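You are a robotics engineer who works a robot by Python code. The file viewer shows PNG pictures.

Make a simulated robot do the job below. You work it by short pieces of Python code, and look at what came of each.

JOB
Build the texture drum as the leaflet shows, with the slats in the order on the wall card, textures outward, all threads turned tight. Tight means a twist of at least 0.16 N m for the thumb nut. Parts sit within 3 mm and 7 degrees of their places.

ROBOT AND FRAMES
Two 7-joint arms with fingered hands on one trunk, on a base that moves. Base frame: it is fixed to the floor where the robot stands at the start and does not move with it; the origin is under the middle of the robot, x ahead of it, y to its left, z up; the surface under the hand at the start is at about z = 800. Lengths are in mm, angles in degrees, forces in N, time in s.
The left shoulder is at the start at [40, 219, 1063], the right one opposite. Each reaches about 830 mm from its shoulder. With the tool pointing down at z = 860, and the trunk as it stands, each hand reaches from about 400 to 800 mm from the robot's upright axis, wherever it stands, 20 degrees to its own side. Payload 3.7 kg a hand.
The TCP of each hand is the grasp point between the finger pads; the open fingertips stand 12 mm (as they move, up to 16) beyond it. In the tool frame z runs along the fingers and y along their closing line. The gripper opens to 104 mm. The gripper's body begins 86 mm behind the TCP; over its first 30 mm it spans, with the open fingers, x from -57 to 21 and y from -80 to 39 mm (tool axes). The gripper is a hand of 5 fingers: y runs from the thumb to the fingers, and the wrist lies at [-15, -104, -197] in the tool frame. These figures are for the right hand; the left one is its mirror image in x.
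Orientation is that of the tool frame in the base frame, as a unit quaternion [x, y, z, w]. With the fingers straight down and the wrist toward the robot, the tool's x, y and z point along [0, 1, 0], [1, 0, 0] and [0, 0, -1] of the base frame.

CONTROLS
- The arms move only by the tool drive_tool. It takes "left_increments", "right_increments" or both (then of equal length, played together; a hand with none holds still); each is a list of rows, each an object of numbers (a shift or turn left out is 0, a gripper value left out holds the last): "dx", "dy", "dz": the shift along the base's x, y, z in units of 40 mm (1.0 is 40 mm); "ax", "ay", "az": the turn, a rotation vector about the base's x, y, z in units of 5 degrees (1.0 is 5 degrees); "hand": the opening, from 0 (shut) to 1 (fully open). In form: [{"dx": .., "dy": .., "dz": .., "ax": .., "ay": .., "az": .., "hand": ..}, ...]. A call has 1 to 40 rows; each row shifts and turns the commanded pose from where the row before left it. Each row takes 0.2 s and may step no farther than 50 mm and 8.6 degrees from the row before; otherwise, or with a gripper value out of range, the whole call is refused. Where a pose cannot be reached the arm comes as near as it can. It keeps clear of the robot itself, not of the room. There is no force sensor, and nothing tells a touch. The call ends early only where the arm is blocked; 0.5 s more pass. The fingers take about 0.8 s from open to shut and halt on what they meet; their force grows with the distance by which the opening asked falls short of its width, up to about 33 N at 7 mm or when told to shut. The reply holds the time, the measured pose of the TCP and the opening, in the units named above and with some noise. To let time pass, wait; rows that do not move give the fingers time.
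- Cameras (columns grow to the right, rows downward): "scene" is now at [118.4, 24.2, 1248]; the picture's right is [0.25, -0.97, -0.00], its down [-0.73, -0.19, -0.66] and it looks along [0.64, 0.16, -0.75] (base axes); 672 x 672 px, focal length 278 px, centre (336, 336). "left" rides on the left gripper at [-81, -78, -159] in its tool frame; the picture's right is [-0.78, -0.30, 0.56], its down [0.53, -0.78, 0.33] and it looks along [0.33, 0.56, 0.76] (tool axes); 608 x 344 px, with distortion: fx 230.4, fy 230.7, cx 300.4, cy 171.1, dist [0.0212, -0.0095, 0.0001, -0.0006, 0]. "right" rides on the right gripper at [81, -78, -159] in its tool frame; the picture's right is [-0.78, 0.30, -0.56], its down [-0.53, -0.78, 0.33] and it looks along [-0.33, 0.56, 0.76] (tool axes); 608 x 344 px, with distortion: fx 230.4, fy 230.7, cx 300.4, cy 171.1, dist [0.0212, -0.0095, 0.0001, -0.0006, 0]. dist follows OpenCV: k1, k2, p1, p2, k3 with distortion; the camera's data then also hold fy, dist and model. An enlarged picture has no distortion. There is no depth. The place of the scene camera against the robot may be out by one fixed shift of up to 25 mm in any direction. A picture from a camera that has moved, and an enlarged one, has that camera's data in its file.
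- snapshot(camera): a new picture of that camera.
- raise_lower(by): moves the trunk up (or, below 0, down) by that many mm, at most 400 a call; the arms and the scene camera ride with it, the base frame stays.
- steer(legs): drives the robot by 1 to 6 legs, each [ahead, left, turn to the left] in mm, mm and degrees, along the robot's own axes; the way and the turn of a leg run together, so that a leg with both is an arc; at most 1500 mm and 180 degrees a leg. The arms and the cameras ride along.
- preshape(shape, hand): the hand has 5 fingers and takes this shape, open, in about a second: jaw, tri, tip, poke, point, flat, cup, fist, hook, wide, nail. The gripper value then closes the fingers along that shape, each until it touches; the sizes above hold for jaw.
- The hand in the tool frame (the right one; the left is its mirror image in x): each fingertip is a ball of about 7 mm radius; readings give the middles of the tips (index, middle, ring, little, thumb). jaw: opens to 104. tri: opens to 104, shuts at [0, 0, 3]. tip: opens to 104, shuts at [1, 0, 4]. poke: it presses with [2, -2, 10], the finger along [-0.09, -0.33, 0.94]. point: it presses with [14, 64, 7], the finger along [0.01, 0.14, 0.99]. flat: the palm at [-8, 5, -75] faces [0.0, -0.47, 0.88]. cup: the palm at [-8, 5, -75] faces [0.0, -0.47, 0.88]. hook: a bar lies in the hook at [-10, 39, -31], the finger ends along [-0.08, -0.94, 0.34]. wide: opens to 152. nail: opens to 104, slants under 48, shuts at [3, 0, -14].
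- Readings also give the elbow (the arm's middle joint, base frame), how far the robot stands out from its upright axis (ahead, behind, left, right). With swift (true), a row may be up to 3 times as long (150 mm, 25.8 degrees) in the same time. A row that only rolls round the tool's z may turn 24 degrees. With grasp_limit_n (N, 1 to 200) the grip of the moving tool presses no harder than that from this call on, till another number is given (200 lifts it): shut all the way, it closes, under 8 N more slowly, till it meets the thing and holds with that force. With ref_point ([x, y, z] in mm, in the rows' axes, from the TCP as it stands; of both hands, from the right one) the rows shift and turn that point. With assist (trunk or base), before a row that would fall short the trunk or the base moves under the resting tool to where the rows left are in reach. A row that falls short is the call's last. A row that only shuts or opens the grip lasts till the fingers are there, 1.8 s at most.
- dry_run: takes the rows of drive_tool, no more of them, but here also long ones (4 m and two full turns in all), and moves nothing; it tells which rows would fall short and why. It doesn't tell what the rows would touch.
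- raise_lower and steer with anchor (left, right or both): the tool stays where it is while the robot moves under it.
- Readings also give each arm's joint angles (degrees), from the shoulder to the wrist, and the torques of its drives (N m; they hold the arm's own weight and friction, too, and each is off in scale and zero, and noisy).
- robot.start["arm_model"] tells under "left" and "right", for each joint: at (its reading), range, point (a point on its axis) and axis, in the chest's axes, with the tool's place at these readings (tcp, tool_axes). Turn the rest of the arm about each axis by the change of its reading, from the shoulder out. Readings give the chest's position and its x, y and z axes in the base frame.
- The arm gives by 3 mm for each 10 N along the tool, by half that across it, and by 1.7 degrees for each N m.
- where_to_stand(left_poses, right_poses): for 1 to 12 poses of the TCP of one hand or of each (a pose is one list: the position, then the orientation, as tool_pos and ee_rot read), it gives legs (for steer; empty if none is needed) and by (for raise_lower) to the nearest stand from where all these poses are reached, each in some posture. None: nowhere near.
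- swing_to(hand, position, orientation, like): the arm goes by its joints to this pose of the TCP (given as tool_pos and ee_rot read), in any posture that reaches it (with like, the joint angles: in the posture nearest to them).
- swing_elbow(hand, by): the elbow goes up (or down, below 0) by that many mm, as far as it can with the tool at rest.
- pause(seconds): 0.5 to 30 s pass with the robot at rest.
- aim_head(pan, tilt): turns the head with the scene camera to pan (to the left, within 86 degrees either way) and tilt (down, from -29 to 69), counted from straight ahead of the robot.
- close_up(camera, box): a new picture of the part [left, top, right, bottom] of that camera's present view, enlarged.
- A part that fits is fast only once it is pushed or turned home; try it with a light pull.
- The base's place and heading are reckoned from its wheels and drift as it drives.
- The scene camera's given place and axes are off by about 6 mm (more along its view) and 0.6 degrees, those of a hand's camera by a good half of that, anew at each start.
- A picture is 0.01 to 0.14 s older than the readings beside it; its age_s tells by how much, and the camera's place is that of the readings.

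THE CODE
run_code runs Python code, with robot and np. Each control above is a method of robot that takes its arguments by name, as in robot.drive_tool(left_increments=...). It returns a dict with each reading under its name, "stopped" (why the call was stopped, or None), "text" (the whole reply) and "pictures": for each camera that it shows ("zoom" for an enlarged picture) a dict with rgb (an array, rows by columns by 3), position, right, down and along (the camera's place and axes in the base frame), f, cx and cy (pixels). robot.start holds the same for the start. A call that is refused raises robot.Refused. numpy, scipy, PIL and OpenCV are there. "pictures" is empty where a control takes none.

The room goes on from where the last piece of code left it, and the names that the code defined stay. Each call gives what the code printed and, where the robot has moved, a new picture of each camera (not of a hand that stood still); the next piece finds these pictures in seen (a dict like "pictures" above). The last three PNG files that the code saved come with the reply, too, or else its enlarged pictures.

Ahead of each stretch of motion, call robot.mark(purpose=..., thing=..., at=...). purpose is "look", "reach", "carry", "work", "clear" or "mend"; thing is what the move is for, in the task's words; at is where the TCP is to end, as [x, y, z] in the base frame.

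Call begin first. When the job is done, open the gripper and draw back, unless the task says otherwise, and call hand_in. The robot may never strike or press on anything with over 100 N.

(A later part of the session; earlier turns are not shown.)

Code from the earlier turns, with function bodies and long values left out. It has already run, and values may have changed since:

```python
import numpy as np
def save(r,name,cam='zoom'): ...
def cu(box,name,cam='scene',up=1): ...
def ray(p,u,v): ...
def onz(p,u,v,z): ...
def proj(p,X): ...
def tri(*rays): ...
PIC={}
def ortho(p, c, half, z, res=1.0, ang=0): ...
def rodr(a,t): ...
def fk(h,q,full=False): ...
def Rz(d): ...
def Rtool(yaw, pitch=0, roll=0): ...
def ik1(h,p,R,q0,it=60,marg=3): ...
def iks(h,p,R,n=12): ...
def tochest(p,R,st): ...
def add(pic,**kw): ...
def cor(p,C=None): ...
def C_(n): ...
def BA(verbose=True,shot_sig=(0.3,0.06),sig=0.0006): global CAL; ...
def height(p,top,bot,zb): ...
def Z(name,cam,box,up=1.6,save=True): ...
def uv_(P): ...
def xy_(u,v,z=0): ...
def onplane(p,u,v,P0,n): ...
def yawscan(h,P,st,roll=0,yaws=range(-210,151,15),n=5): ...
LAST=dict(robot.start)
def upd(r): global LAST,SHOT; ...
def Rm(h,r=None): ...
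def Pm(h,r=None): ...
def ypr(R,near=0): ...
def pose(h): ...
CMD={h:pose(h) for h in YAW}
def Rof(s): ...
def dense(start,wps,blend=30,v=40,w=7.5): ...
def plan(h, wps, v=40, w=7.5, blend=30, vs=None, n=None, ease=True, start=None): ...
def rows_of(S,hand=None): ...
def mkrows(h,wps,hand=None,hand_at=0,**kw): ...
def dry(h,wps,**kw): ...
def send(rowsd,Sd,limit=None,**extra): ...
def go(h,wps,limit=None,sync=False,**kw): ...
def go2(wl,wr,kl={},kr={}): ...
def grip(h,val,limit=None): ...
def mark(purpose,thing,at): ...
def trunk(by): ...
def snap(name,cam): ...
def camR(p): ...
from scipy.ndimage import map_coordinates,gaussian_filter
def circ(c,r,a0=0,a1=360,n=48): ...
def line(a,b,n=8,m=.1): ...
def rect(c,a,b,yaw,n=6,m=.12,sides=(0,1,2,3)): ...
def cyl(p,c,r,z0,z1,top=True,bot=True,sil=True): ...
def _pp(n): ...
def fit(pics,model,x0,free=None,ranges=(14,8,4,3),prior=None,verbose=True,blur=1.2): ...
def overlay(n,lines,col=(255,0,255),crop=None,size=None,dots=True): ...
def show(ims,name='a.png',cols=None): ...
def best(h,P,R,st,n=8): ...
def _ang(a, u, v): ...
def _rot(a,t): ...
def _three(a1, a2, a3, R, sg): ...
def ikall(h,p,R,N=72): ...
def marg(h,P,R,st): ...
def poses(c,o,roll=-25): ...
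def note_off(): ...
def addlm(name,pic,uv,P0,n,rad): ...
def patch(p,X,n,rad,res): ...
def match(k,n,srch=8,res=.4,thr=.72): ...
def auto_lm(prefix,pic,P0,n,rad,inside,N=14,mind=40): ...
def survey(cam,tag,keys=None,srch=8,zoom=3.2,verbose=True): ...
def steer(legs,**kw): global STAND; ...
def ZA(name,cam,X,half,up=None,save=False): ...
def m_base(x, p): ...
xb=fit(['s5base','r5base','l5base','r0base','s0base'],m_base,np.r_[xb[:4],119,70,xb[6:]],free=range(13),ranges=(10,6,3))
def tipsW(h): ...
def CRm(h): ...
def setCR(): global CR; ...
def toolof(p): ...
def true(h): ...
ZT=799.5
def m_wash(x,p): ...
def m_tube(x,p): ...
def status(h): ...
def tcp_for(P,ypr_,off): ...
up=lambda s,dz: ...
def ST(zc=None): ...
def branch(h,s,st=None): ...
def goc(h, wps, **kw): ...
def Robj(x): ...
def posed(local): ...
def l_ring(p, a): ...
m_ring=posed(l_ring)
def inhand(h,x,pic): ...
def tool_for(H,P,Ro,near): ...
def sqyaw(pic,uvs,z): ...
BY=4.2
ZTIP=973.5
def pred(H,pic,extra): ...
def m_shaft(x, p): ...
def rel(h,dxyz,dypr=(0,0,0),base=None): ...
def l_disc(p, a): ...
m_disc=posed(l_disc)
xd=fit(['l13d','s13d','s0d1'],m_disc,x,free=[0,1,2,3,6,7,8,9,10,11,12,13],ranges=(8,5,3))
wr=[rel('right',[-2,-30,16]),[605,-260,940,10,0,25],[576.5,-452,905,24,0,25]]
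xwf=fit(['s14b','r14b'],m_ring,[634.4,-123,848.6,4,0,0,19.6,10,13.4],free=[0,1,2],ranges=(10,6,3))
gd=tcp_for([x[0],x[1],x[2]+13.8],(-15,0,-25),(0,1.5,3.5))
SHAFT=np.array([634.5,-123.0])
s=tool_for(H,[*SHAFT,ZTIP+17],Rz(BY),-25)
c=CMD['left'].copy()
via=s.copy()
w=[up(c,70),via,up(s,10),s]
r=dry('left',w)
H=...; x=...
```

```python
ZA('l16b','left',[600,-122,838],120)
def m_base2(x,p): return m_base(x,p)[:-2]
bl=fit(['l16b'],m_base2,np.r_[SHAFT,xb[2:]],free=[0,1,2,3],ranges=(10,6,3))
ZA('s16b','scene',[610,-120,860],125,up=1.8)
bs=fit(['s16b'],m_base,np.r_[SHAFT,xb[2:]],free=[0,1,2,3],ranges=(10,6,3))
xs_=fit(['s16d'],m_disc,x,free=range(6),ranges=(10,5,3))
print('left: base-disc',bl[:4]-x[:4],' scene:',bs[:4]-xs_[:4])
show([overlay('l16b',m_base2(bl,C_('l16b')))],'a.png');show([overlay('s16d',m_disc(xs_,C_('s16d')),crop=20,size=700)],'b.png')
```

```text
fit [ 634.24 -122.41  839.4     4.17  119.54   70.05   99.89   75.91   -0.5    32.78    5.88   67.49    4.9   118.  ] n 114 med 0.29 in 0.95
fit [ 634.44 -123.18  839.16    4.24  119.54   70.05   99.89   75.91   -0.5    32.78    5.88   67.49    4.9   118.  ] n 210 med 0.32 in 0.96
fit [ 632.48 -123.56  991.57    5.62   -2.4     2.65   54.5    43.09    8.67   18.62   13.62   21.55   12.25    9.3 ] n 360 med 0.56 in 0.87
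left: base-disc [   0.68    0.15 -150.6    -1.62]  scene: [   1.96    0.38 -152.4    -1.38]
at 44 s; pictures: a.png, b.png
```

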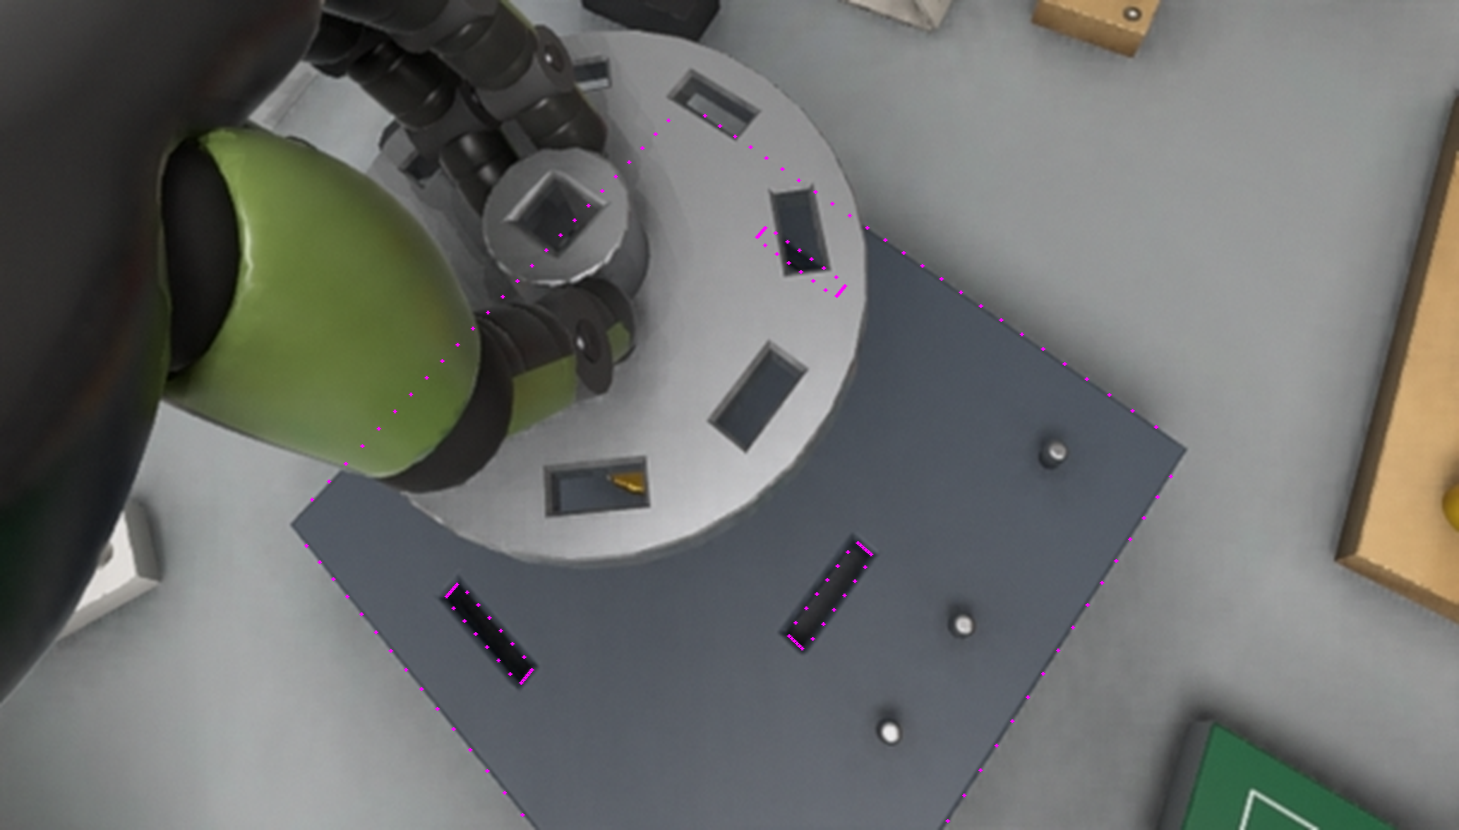

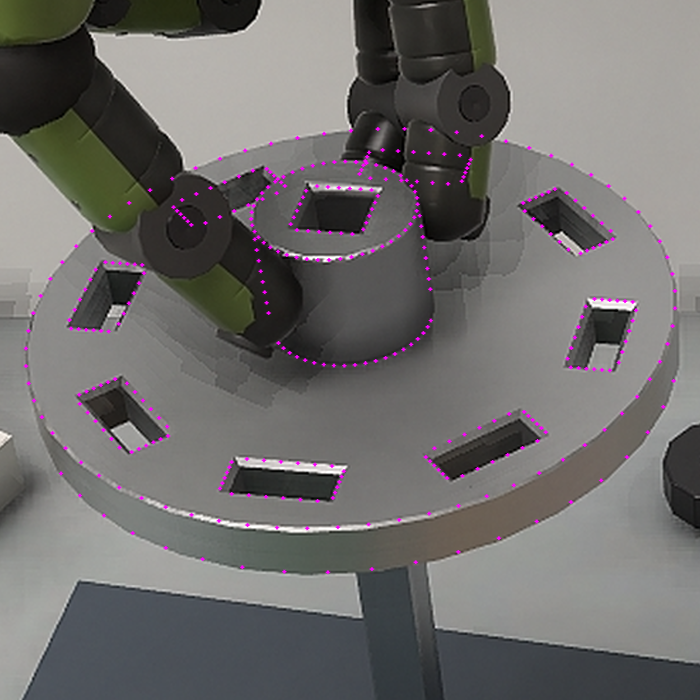

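```python
cx=np.array([634.4,-122.4])
s1=tool_for(H,[*cx,986.5],Rz(BY),-25);s2=tool_for(H,[*cx,945],Rz(BY),-25);print(s1)
mark('carry','lower disc',tool_for(H,[*cx,858],Rz(BY),-25))
goc('left',[s1,s2],vs=[3,7],blend=1,w=2)
t,R=toolof(snap('tmp','left'))
ZA('l17d','left',t-[0,0,15],62);ZA('s17d','scene',t-[0,0,30],70)
x=fit(['l17d'],m_disc,pred(H,'l17d',xd[6:]),free=range(6),ranges=(20,10,5,3));print(inhand('left',x,'l17d')[0],H[0],LAST['left_fingertips'])
show([overlay('l17d',m_disc(x,C_('l17d')))],'a.png');show([PIC['s17d']['rgb']],'b.png')
```

```text
[ 633.14 -120.3  1003.46  -26.27    1.61  -22.22]
left true [ 634.79 -120.52  964.73  -26.52    1.14  -22.35] err [ 0.75  0.76  2.18 -0.02 -0.17 -0.17] w 21.0 q [ 84.  61. -93.  94. 106. -42.   4.] elb [ 324.  150. 1185.] t 50.9
   miss [ 1.66 -0.22  2.78 -0.25 -0.47 -0.12]
fit [ 635.54 -122.84  947.96    3.6    -0.82    0.54   54.5    43.09    8.67   18.62   13.62   21.55   12.25    9.3 ] n 303 med 0.48 in 0.83
[ 4.77  1.37 16.21] [ 5.21  1.59 16.25] [[-9.0, 19.1, 3.8], [8.4, 18.5, 3.2], [24.7, -4.3, -65.6], [37.4, -7.0, -69.7], [-0.7, -15.4, 3.1]]
at 51 s; pictures: scene, left, a.png, b.png
```

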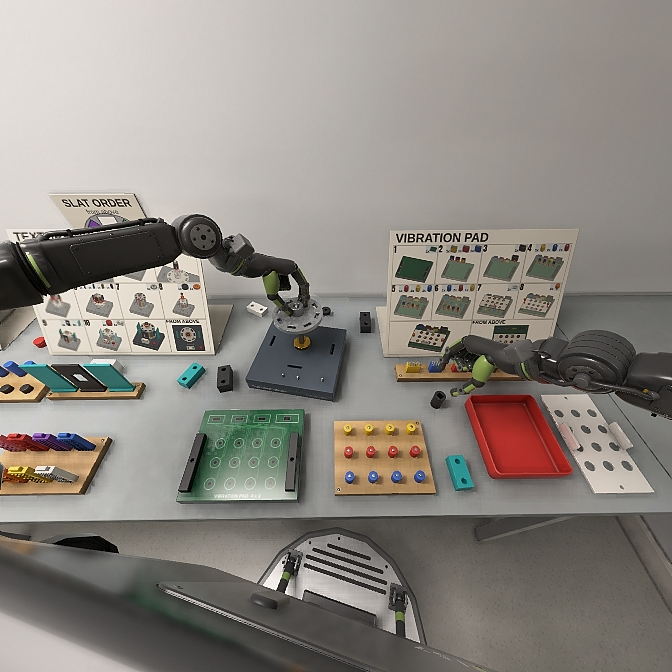

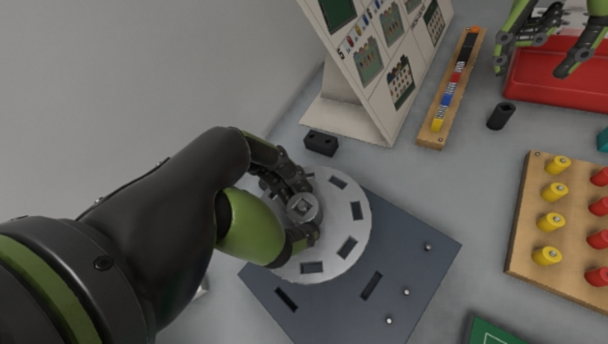

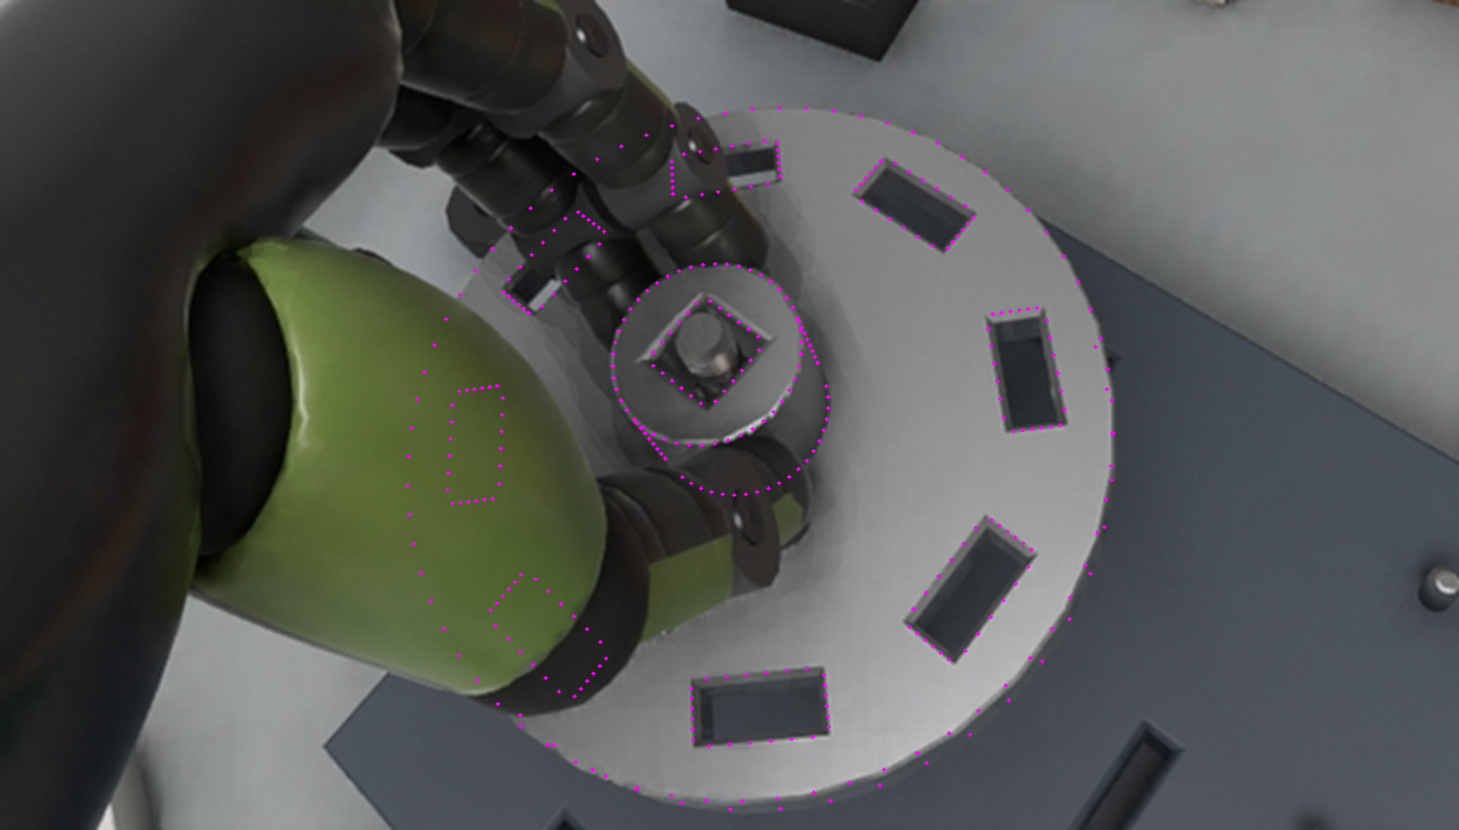

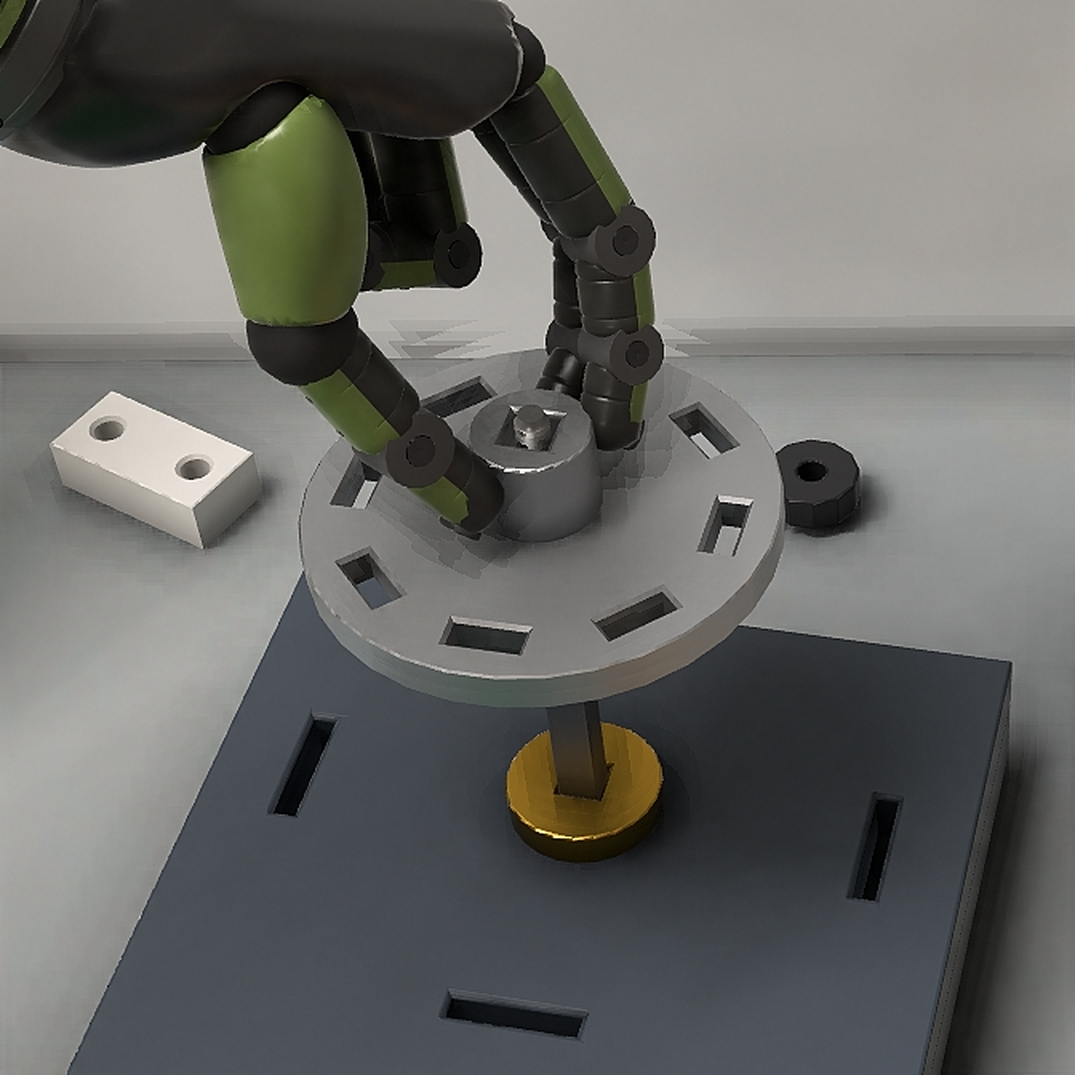

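```python
go('left',[rel('left',[0,0,-80],[.6,0,0]),rel('left',[0,0,-91.5],[.6,0,0])],vs=[18,5],blend=2)
t,R=toolof(snap('tmp','left'))
ZA('l18d','left',t-[0,0,15],62);ZA('s18d','scene',[634,-123,880],80);ZA('r18d','right',[634,-123,865],65)
x=fit(['l18d'],m_disc,pred(H,'l18d',xd[6:]),free=range(6),ranges=(20,10,5,3));print(inhand('left',x,'l18d')[0],H[0],LAST['left_fingertips'])
x2=fit(['s18d','r18d'],m_disc,x,free=range(6),ranges=(10,5,3))
show([PIC['s18d']['rgb']],'b.png');show([PIC['r18d']['rgb']],'c.png')
```

```text
left true [ 634.15 -120.71  875.39  -26.07    1.54  -22.08] err [ 0.11  0.57  4.33 -0.17  0.24  0.09] w 21.9 q [ 74.  58. -95.  88. 107. -32.  -3.] elb [ 330.  138. 1148.] t 52.8
fit [ 634.48 -122.65  859.38    3.73    0.09   -0.07   54.5    43.09    8.67   18.62   13.62   21.55   12.25    9.3 ] n 293 med 0.63 in 0.8
[ 4.54  0.72 15.46] [ 5.21  1.59 16.25] [[-8.7, 19.4, 3.7], [8.4, 18.5, 3.2], [24.7, -4.3, -65.6], [37.4, -7.0, -69.7], [-1.3, -16.7, 1.9]]
fit [ 633.92 -123.02  860.4     3.63   -0.14   -0.13   54.5    43.09    8.67   18.62   13.62   21.55   12.25    9.3 ] n 680 med 0.77 in 0.77
at 53 s; pictures: scene, left, b.png, c.png
```

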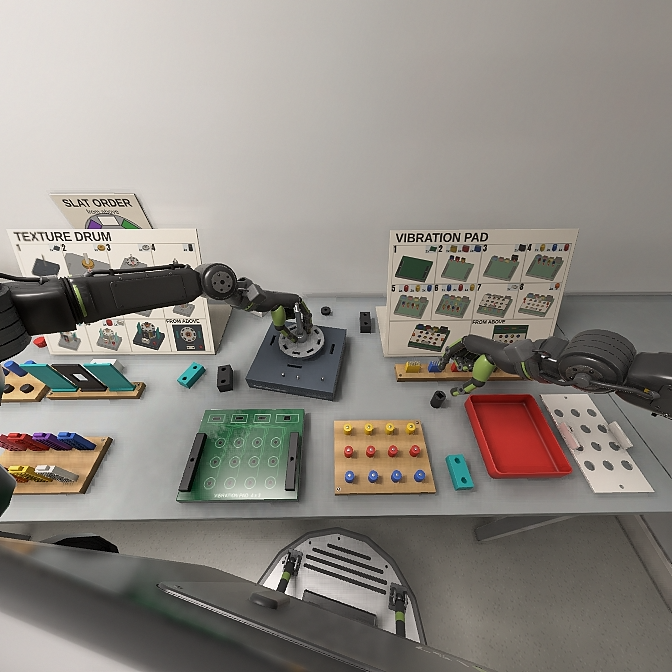

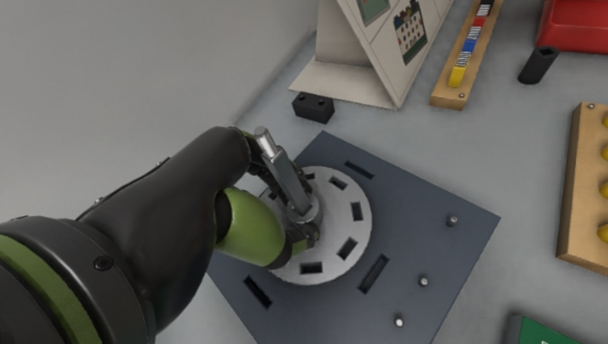

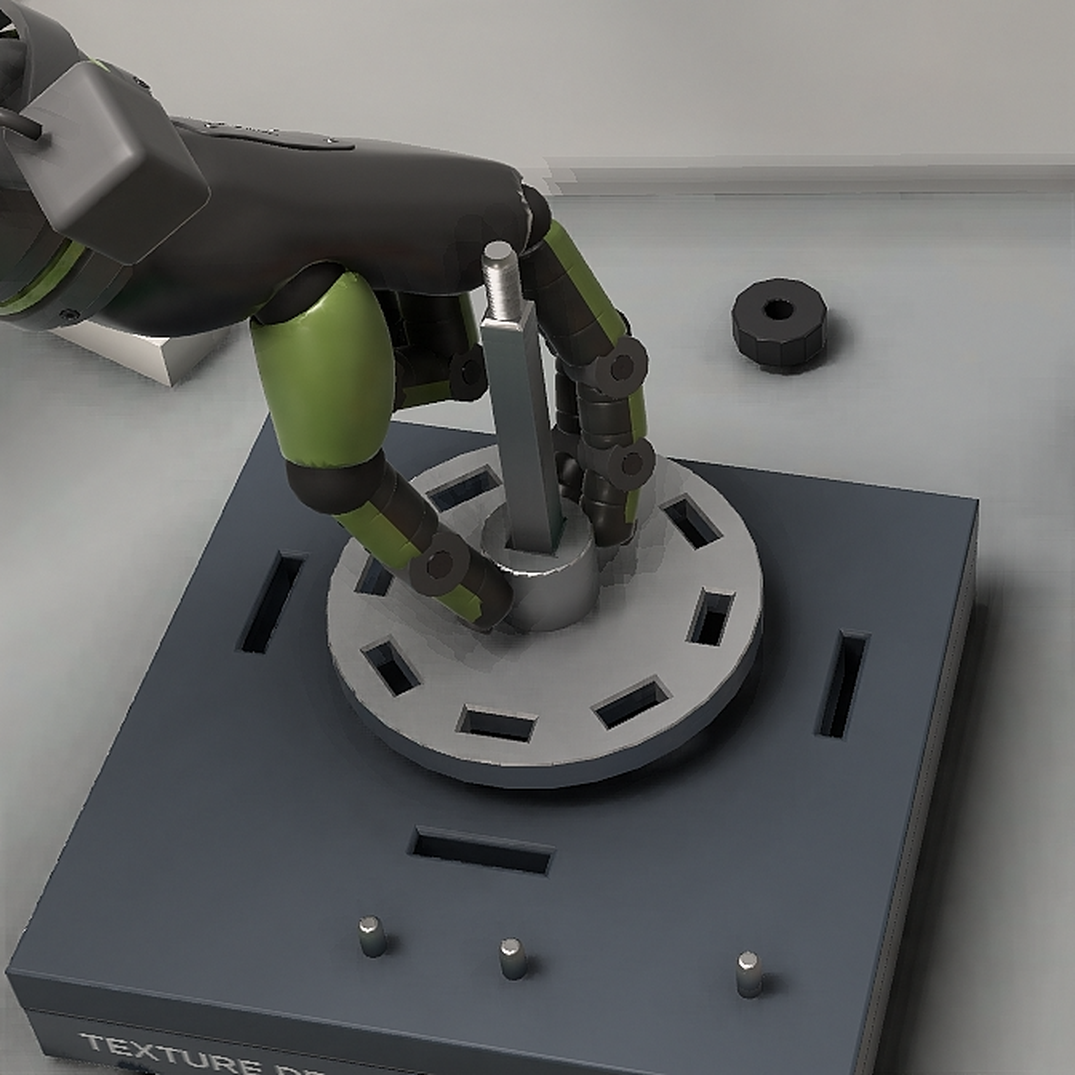

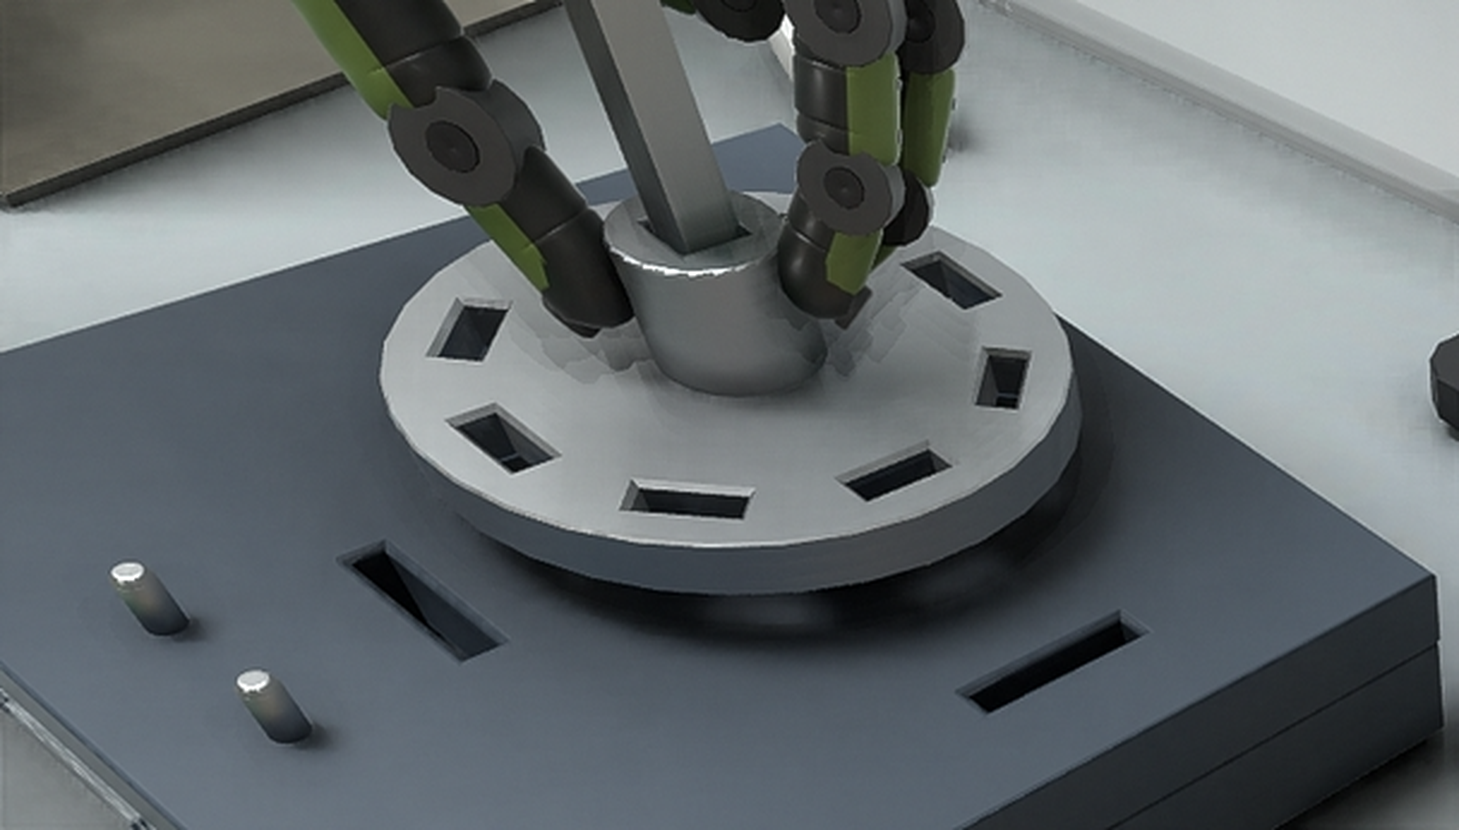

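```python
t,R=toolof(PIC['l16d'])
ZA('s18sp','scene',[576,-455,825],40)
xs=fit(['s18sp'],m_tube,[576.3,-455.7,836.5,11.85,37.2,12.8,-42],free=[0,1,6],ranges=(8,5,3))
gs=tcp_for([xs[0],xs[1],836.5-10],(24,0,25),(0,-.3,3.5));print(gs)
# rack in the present frame
p=C_('s0slat');zr=height(p,(966,821),(977,843),ZT)[1];print('rack top',zr)
for nm,a,b in[('white FR',(848,627),(910,741)),('green FR',(176,639),(311,751)),('blue FR',(897,380),(953,509)),('pink FR',(290,388),(404,517))]:
    B,z,e=height(p,a,b,zr);print(nm,B,uv_(B),z)
wl=[rel('left',[10,22,14]),[560,40,990,-15,0,-22],[300,260,1000,15,0,-22]]
r=dry('left',wl,blend=[15,80])
if 'every row' in r['text']:
    mark('clear','lower disc',wl[0])
    grip('left',0.42)
    mark('reach','black spacer',up(gs,24))
    go2(wl,[up(gs,24)],dict(blend=[15,80],vs=[18,40,40]),dict())
    note_off()
    ZA('r19sp','right',[576,-455,828],35)
    x=fit(['r19sp'],m_tube,xs,free=[0,1,2,6],ranges=(20,10,5,3))
    show([overlay('r19sp',m_tube(x,C_('r19sp')))],'a.png')
```

```text
fit [ 576.54 -455.56  836.5    11.85   37.2    12.8   -49.6 ] n 104 med 0.24 in 0.9
[ 577.42 -456.79  829.67   24.      0.     25.  ]
rack top 812.9953802902053
white FR [242.33 175.94 813.  ] [279.8  106.73 813.  ] 871.532249620888
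green FR [206.8  303.62 813.  ] [278.76 239.26 813.  ] 871.5559177699345
blue FR [296.87 190.59 813.  ] [336.27 106.68 813.  ] 872.532487278122
pink FR [261.47 318.29 813.  ] [335.36 239.19 813.  ] 872.3725308607933
16 rows: every row is in reach
left fingertips at the last pose, as now bent (base frame): [[323.0, 257.0, 1002.0], [317.0, 273.0, 995.0], [286.0, 306.0, 1053.0], [280.0, 318.0, 1052.0], [286.0, 255.0, 1000.0]]
left true [ 634.75 -119.98  873.29  -25.98    1.59  -21.99] err [ 0.71  1.29  2.23 -0.08  0.29  0.18] w 46.6 q [ 74.  58. -95.  88. 107. -31.  -3.] elb [ 330.  138. 1148.] t 54.1
[[-9.0, 28.7, 3.3], [9.1, 31.5, 3.3], [24.2, -7.3, -57.6], [36.3, -7.8, -63.4], [0.0, -29.5, 2.7]]
left true [ 300.93  258.92 1001.81   14.74    0.11  -22.27] err [ 0.93 -1.08  1.81 -0.26  0.11 -0.27] w 44.5 q [ 88. 132. -94.  96. 126. -59. -26.] elb [ -46.  131. 1206.] t 58.8
right true [ 576.98 -456.75  855.     24.05   -0.34   24.94] err [-0.44  0.04  1.33  0.05 -0.34 -0.06] w 43.9 q [  76.   53. -105.  104. -108.   23. -138.] elb [ 352. -796. 1148.] t 58.8
fit [ 575.67 -455.84  839.1    11.85   37.2    12.8   -46.01] n 102 med 0.39 in 0.9
at 59 s; pictures: scene, right, left, a.png
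```

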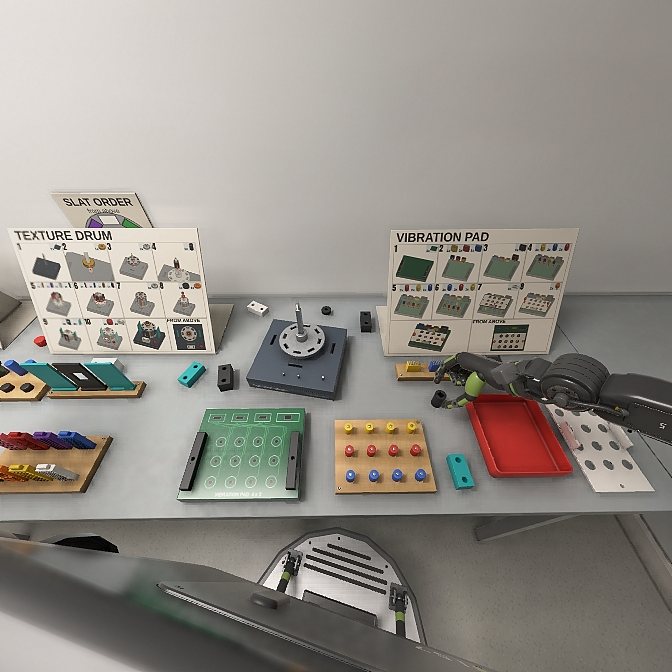

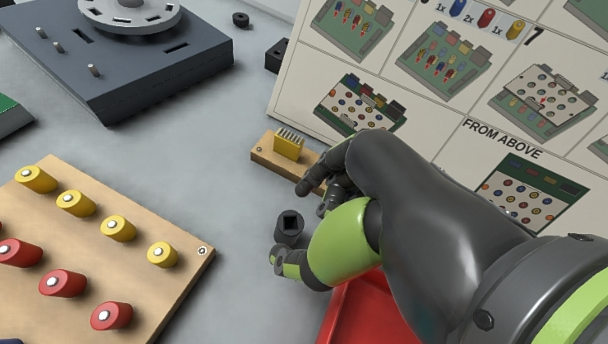

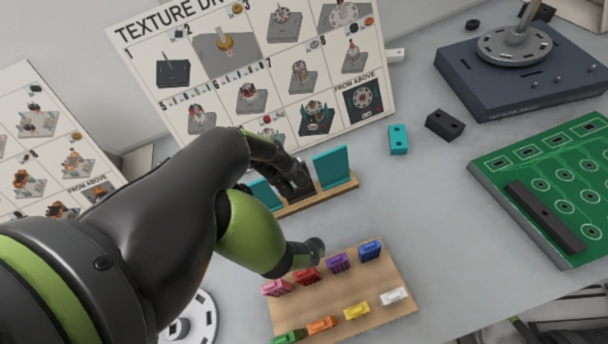

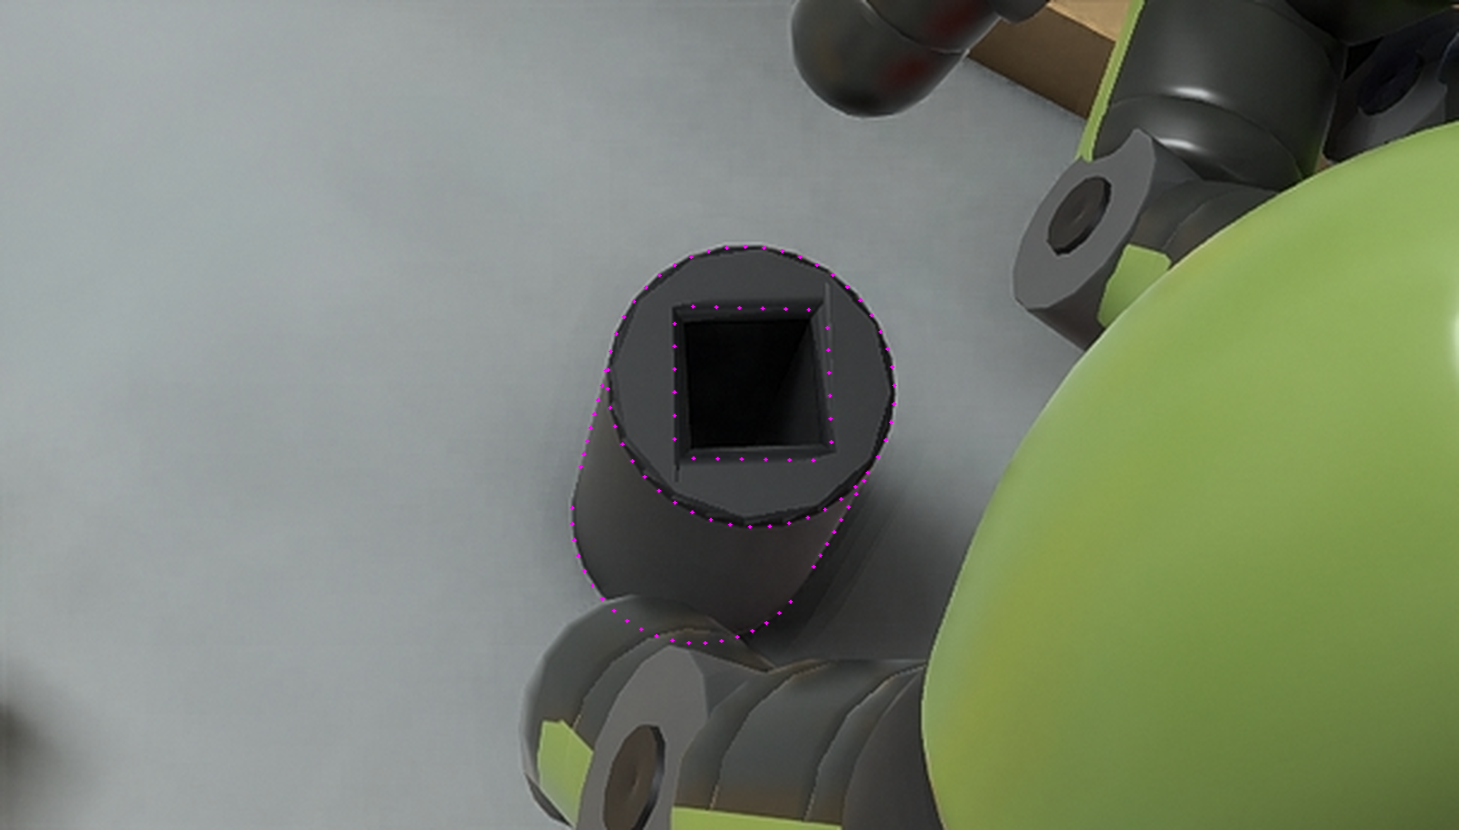

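```python
print(sqyaw('r19sp',[(672,306),(828,297),(836,456),(676,463)],838))
x=fit(['r19sp'],m_tube,np.r_[x[:2],837.8,x[3:5],13.2,-43],free=[0,1],ranges=(10,5,3))
gs=tcp_for([x[0],x[1],837.8-10],(24,0,25),(-.8,-.5,3.5))
mark('reach','black spacer',gs)
goc('right',[gs],v=9)
grip('right',0,limit=18)
def l_tube(p,a): return cyl(p,(0,0),a[0],-a[1],0,sil=True)+rect([0,0,0],a[2],a[2],0)
m_tub=posed(l_tube)
ZA('r20sp','right',[576,-455,828],35);ZA('s20sp','scene',[576,-465,850],50)
x=fit(['r20sp'],m_tub,[x[0],x[1],837.8,-43,0,0,11.85,37.2,13.2],free=[0,1,3],ranges=(20,10,5,3))
H=inhand('right',x,'r20sp');print(H[0])
show([overlay('r20sp',m_tub(x,C_('r20sp')))],'a.png');show([PIC['s20sp']['rgb']],'b.png')
```

```text
(array([ 576.33, -455.61,  838.  ]), array([-40.91,  44.86, -42.52, -44.56]), array([13.27, 13.66, 13.12, 13.28]))
fit [ 576.18 -455.63  837.8    11.85   37.2    13.2   -43.  ] n 104 med 0.74 in 0.85
right true [ 577.26 -457.28  829.44   23.97    0.38   25.32] err [-0.12 -1.12 -0.55  0.02  0.04  0.26] w 43.9 q [  73.   52. -106.  101. -110.   20. -138.] elb [ 353. -794. 1134.] t 59.8
   miss [ 0.32 -1.16 -1.87 -0.03  0.38  0.32]
right true [ 577.64 -457.18  829.75   23.98    0.38   25.28] err [ 0.25 -1.02 -0.23  0.02  0.05  0.22] w 18.3 q [  73.   52. -106.  101. -110.   20. -138.] elb [ 353. -794. 1134.] t 61.6
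[[0.0, 14.7, 3.9], [-7.5, -3.5, -52.8], [-24.7, -6.9, -60.5], [-36.2, -7.9, -66.8], [0.8, -19.2, 2.6]]
fit [ 575.91 -456.99  837.8   -46.91    0.      0.     11.85   37.2    13.2 ] n 62 med 0.96 in 0.65
[ 4.23 -1.45 -6.91]
at 62 s; pictures: scene, right, a.png, b.png
```

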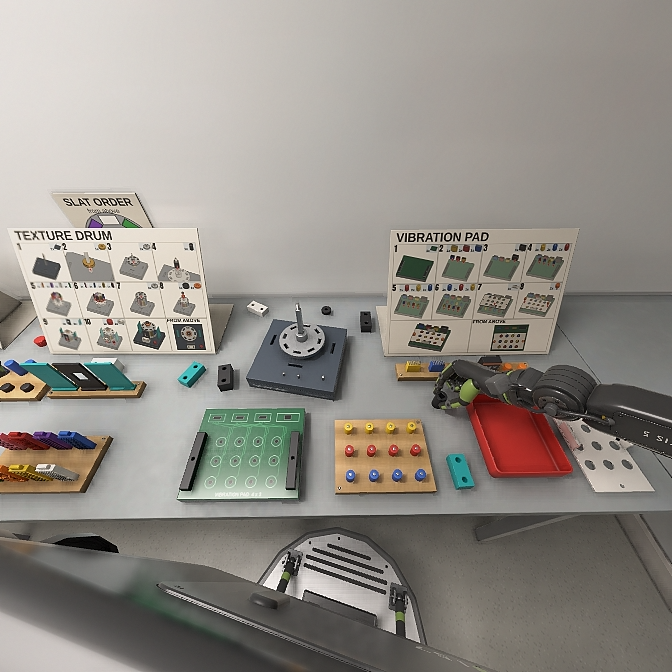

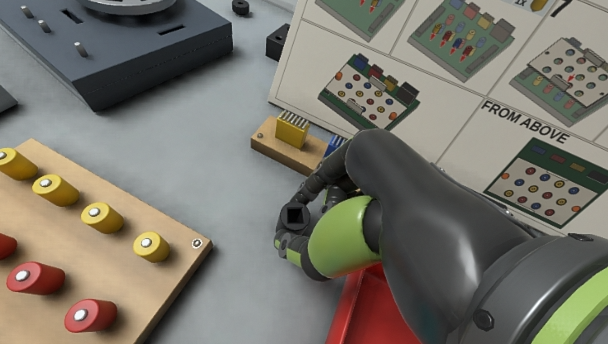

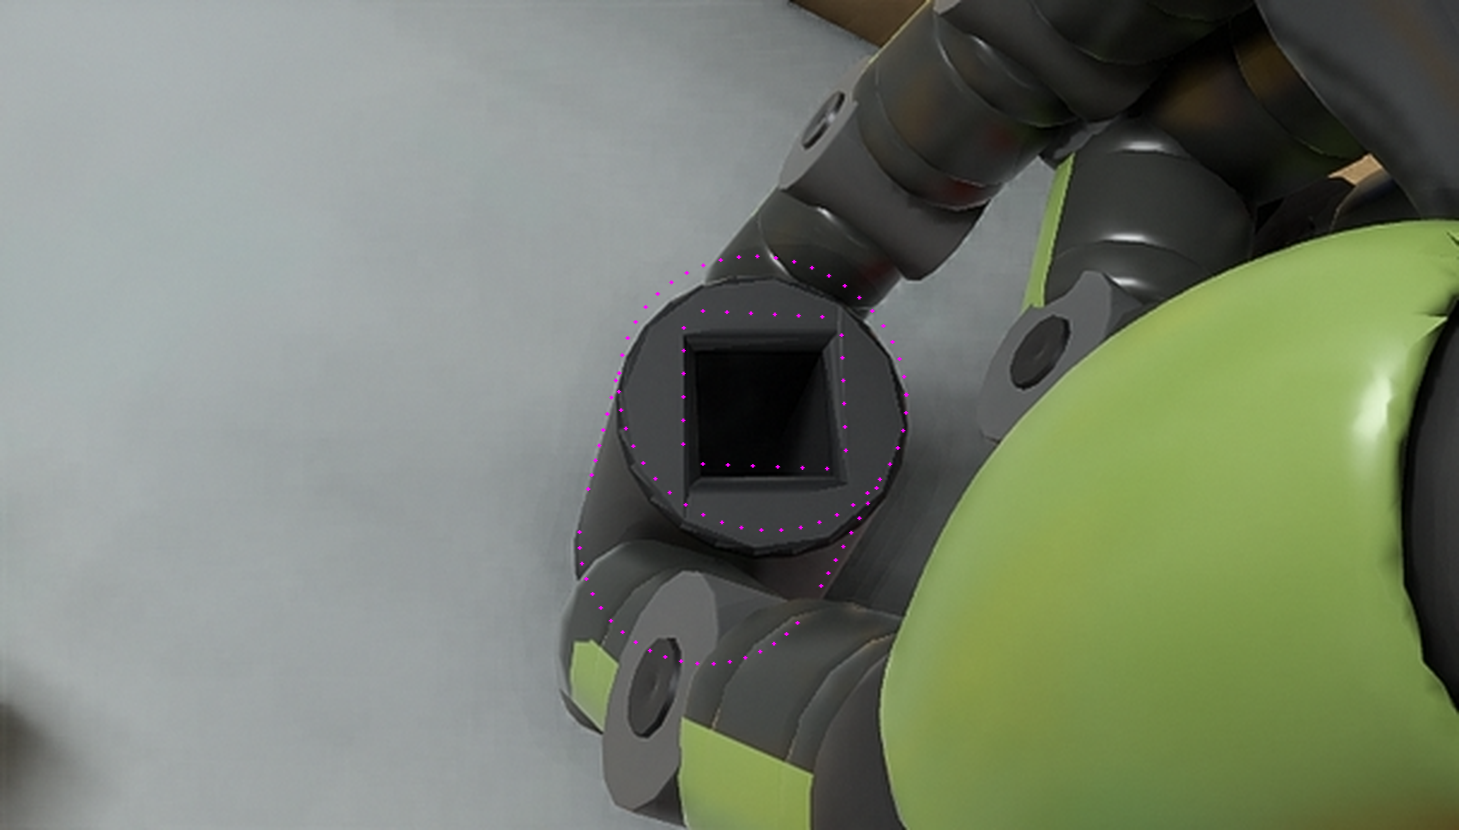

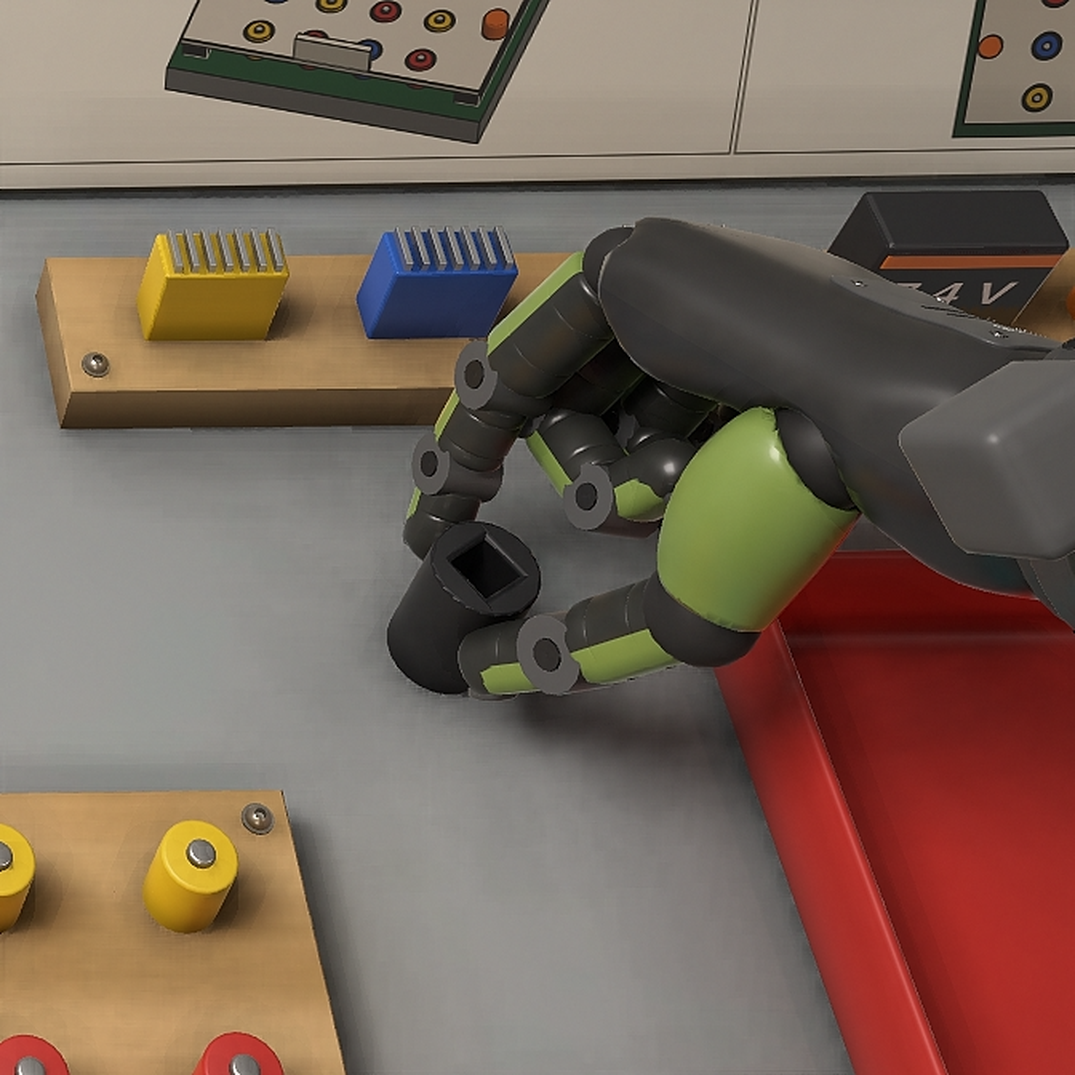

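```python
def coarse(n,model,x,R=40,cap=.6):
    p=_pp(n);g=gaussian_filter(np.sqrt(p['rgb'].astype(np.float32)+4),(1.5,1.5,0));gy,gx=np.gradient(g,axis=(0,1))
    uv=[];nn=[]
    for L in model(x,p):
        q=proj(p,L);t=np.gradient(q,axis=0);t/=np.linalg.norm(t,axis=1)[:,None]+1e-9;uv.append(q);nn.append(np.stack([-t[:,1],t[:,0]],1))
    uv=np.vstack(uv).round().astype(int);nn=np.vstack(nn);H_,W_=g.shape[:2];s=np.arange(-R,R+1);S=np.zeros((len(s),len(s)))
    for (u,v),n_ in zip(uv,nn):
        i=np.clip(v+s,0,H_-1)[:,None];j=np.clip(u+s,0,W_-1)[None,:]
        S+=np.minimum(np.linalg.norm(gx[i,j]*n_[0]+gy[i,j]*n_[1],axis=2),cap)**.7
    i,j=np.unravel_index(gaussian_filter(S,1).argmax(),S.shape);c=proj(p,x[:3]);y=np.array(x,float);y[:3]=onz(p,c[0]+s[j],c[1]+s[i],x[2]);return y
print(sqyaw('r20sp',[(682,333),(841,328),(847,485),(688,490)],837.8))
x[3]=-43.5
x=fit(['r20sp'],m_tub,coarse('r20sp',m_tub,x),free=[0,1],ranges=(5,3))
H=inhand('right',x,'r20sp');print(H[0])
t,R=toolof(PIC['r20sp'])
for nm,a,b in[('midDIP',(589,496),(1041,352)),('idxDIP',(429,463),(823,119)),('thIP',(546,654),(655,688))]:
    X,e=tri(ray(C_('s20sp'),*a),ray(C_('r20sp'),*b));print(nm,R.T@(X-t),np.round(e,1))
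for nm,a,xx in[('idxPIP',(474,373),10),('thMCP',(700,630),0),('idxMCP',(612,262),5)]:print(nm,R.T@(onplane(C_('s20sp'),*a,t+R@[xx,0,0],R[:,0])-t))
s=tool_for(H,[634.5,-123,ZTIP+37.2+6],Rz(BY-90),-20);print(s)
via=s.copy();via[:3]=[612,-235,s[2]+12];via[3]+=10
w=[up(CMD['right'],75),via,up(s,10),s]
r=dry('right',w+[up(s,-105)])
if 'every row' in r['text']:
    mark('carry','black spacer',s)
    go('right',w,blend=[50,60,10],vs=[25,38,30,10])
    t,R=toolof(snap('tmp','right'))
    ZA('r21sp','right',t-[0,0,10],45);ZA('l21sp','left',[634,-123,980],50);ZA('s21sp','scene',[634,-123,980],50)
    show([PIC['r21sp']['rgb']],'a.png');show([PIC['s21sp']['rgb']],'b.png')
```

```text
(array([ 574.76, -458.19,  837.8 ]), array([-42.12,  43.18, -42.99, -44.56]), array([13.36, 13.57, 12.82, 13.34]))
fit [ 574.34 -458.24  837.8   -43.5     0.      0.     11.85   37.2    13.2 ] n 95 med 1.06 in 0.63
[ 3.78 -3.39 -7.14]
midDIP [ -3.05  -0.7  -33.55] [0.3 0.3]
idxDIP [ 7.34 23.5  -6.46] [0.3 0.3]
thIP [  7.7  -29.2  -13.57] [0.1 0.1]
idxPIP [ 10.    31.66 -30.06]
thMCP [ -0.   -40.21 -45.05]
idxMCP [  5.    33.76 -70.98]
[ 637.65 -124.43 1008.65  -18.32    0.38   25.28]
15 rows: every row is in reach
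right fingertips at the last pose, as now bent (base frame): [[652.0, -129.0, 899.0], [624.0, -153.0, 947.0], [615.0, -170.0, 947.0], [611.0, -182.0, 948.0], [620.0, -118.0, 900.0]]
right true [ 637.81 -124.8  1008.15  -18.02    0.39   25.34] err [ 0.15 -0.37 -0.5   0.3   0.    0.06] w 18.3 q [  87.  -10.  -90.   75. -136.   78.  -63.] elb [ 462. -481. 1183.] t 65.3
at 65 s; pictures: scene, right, a.png, b.png
```

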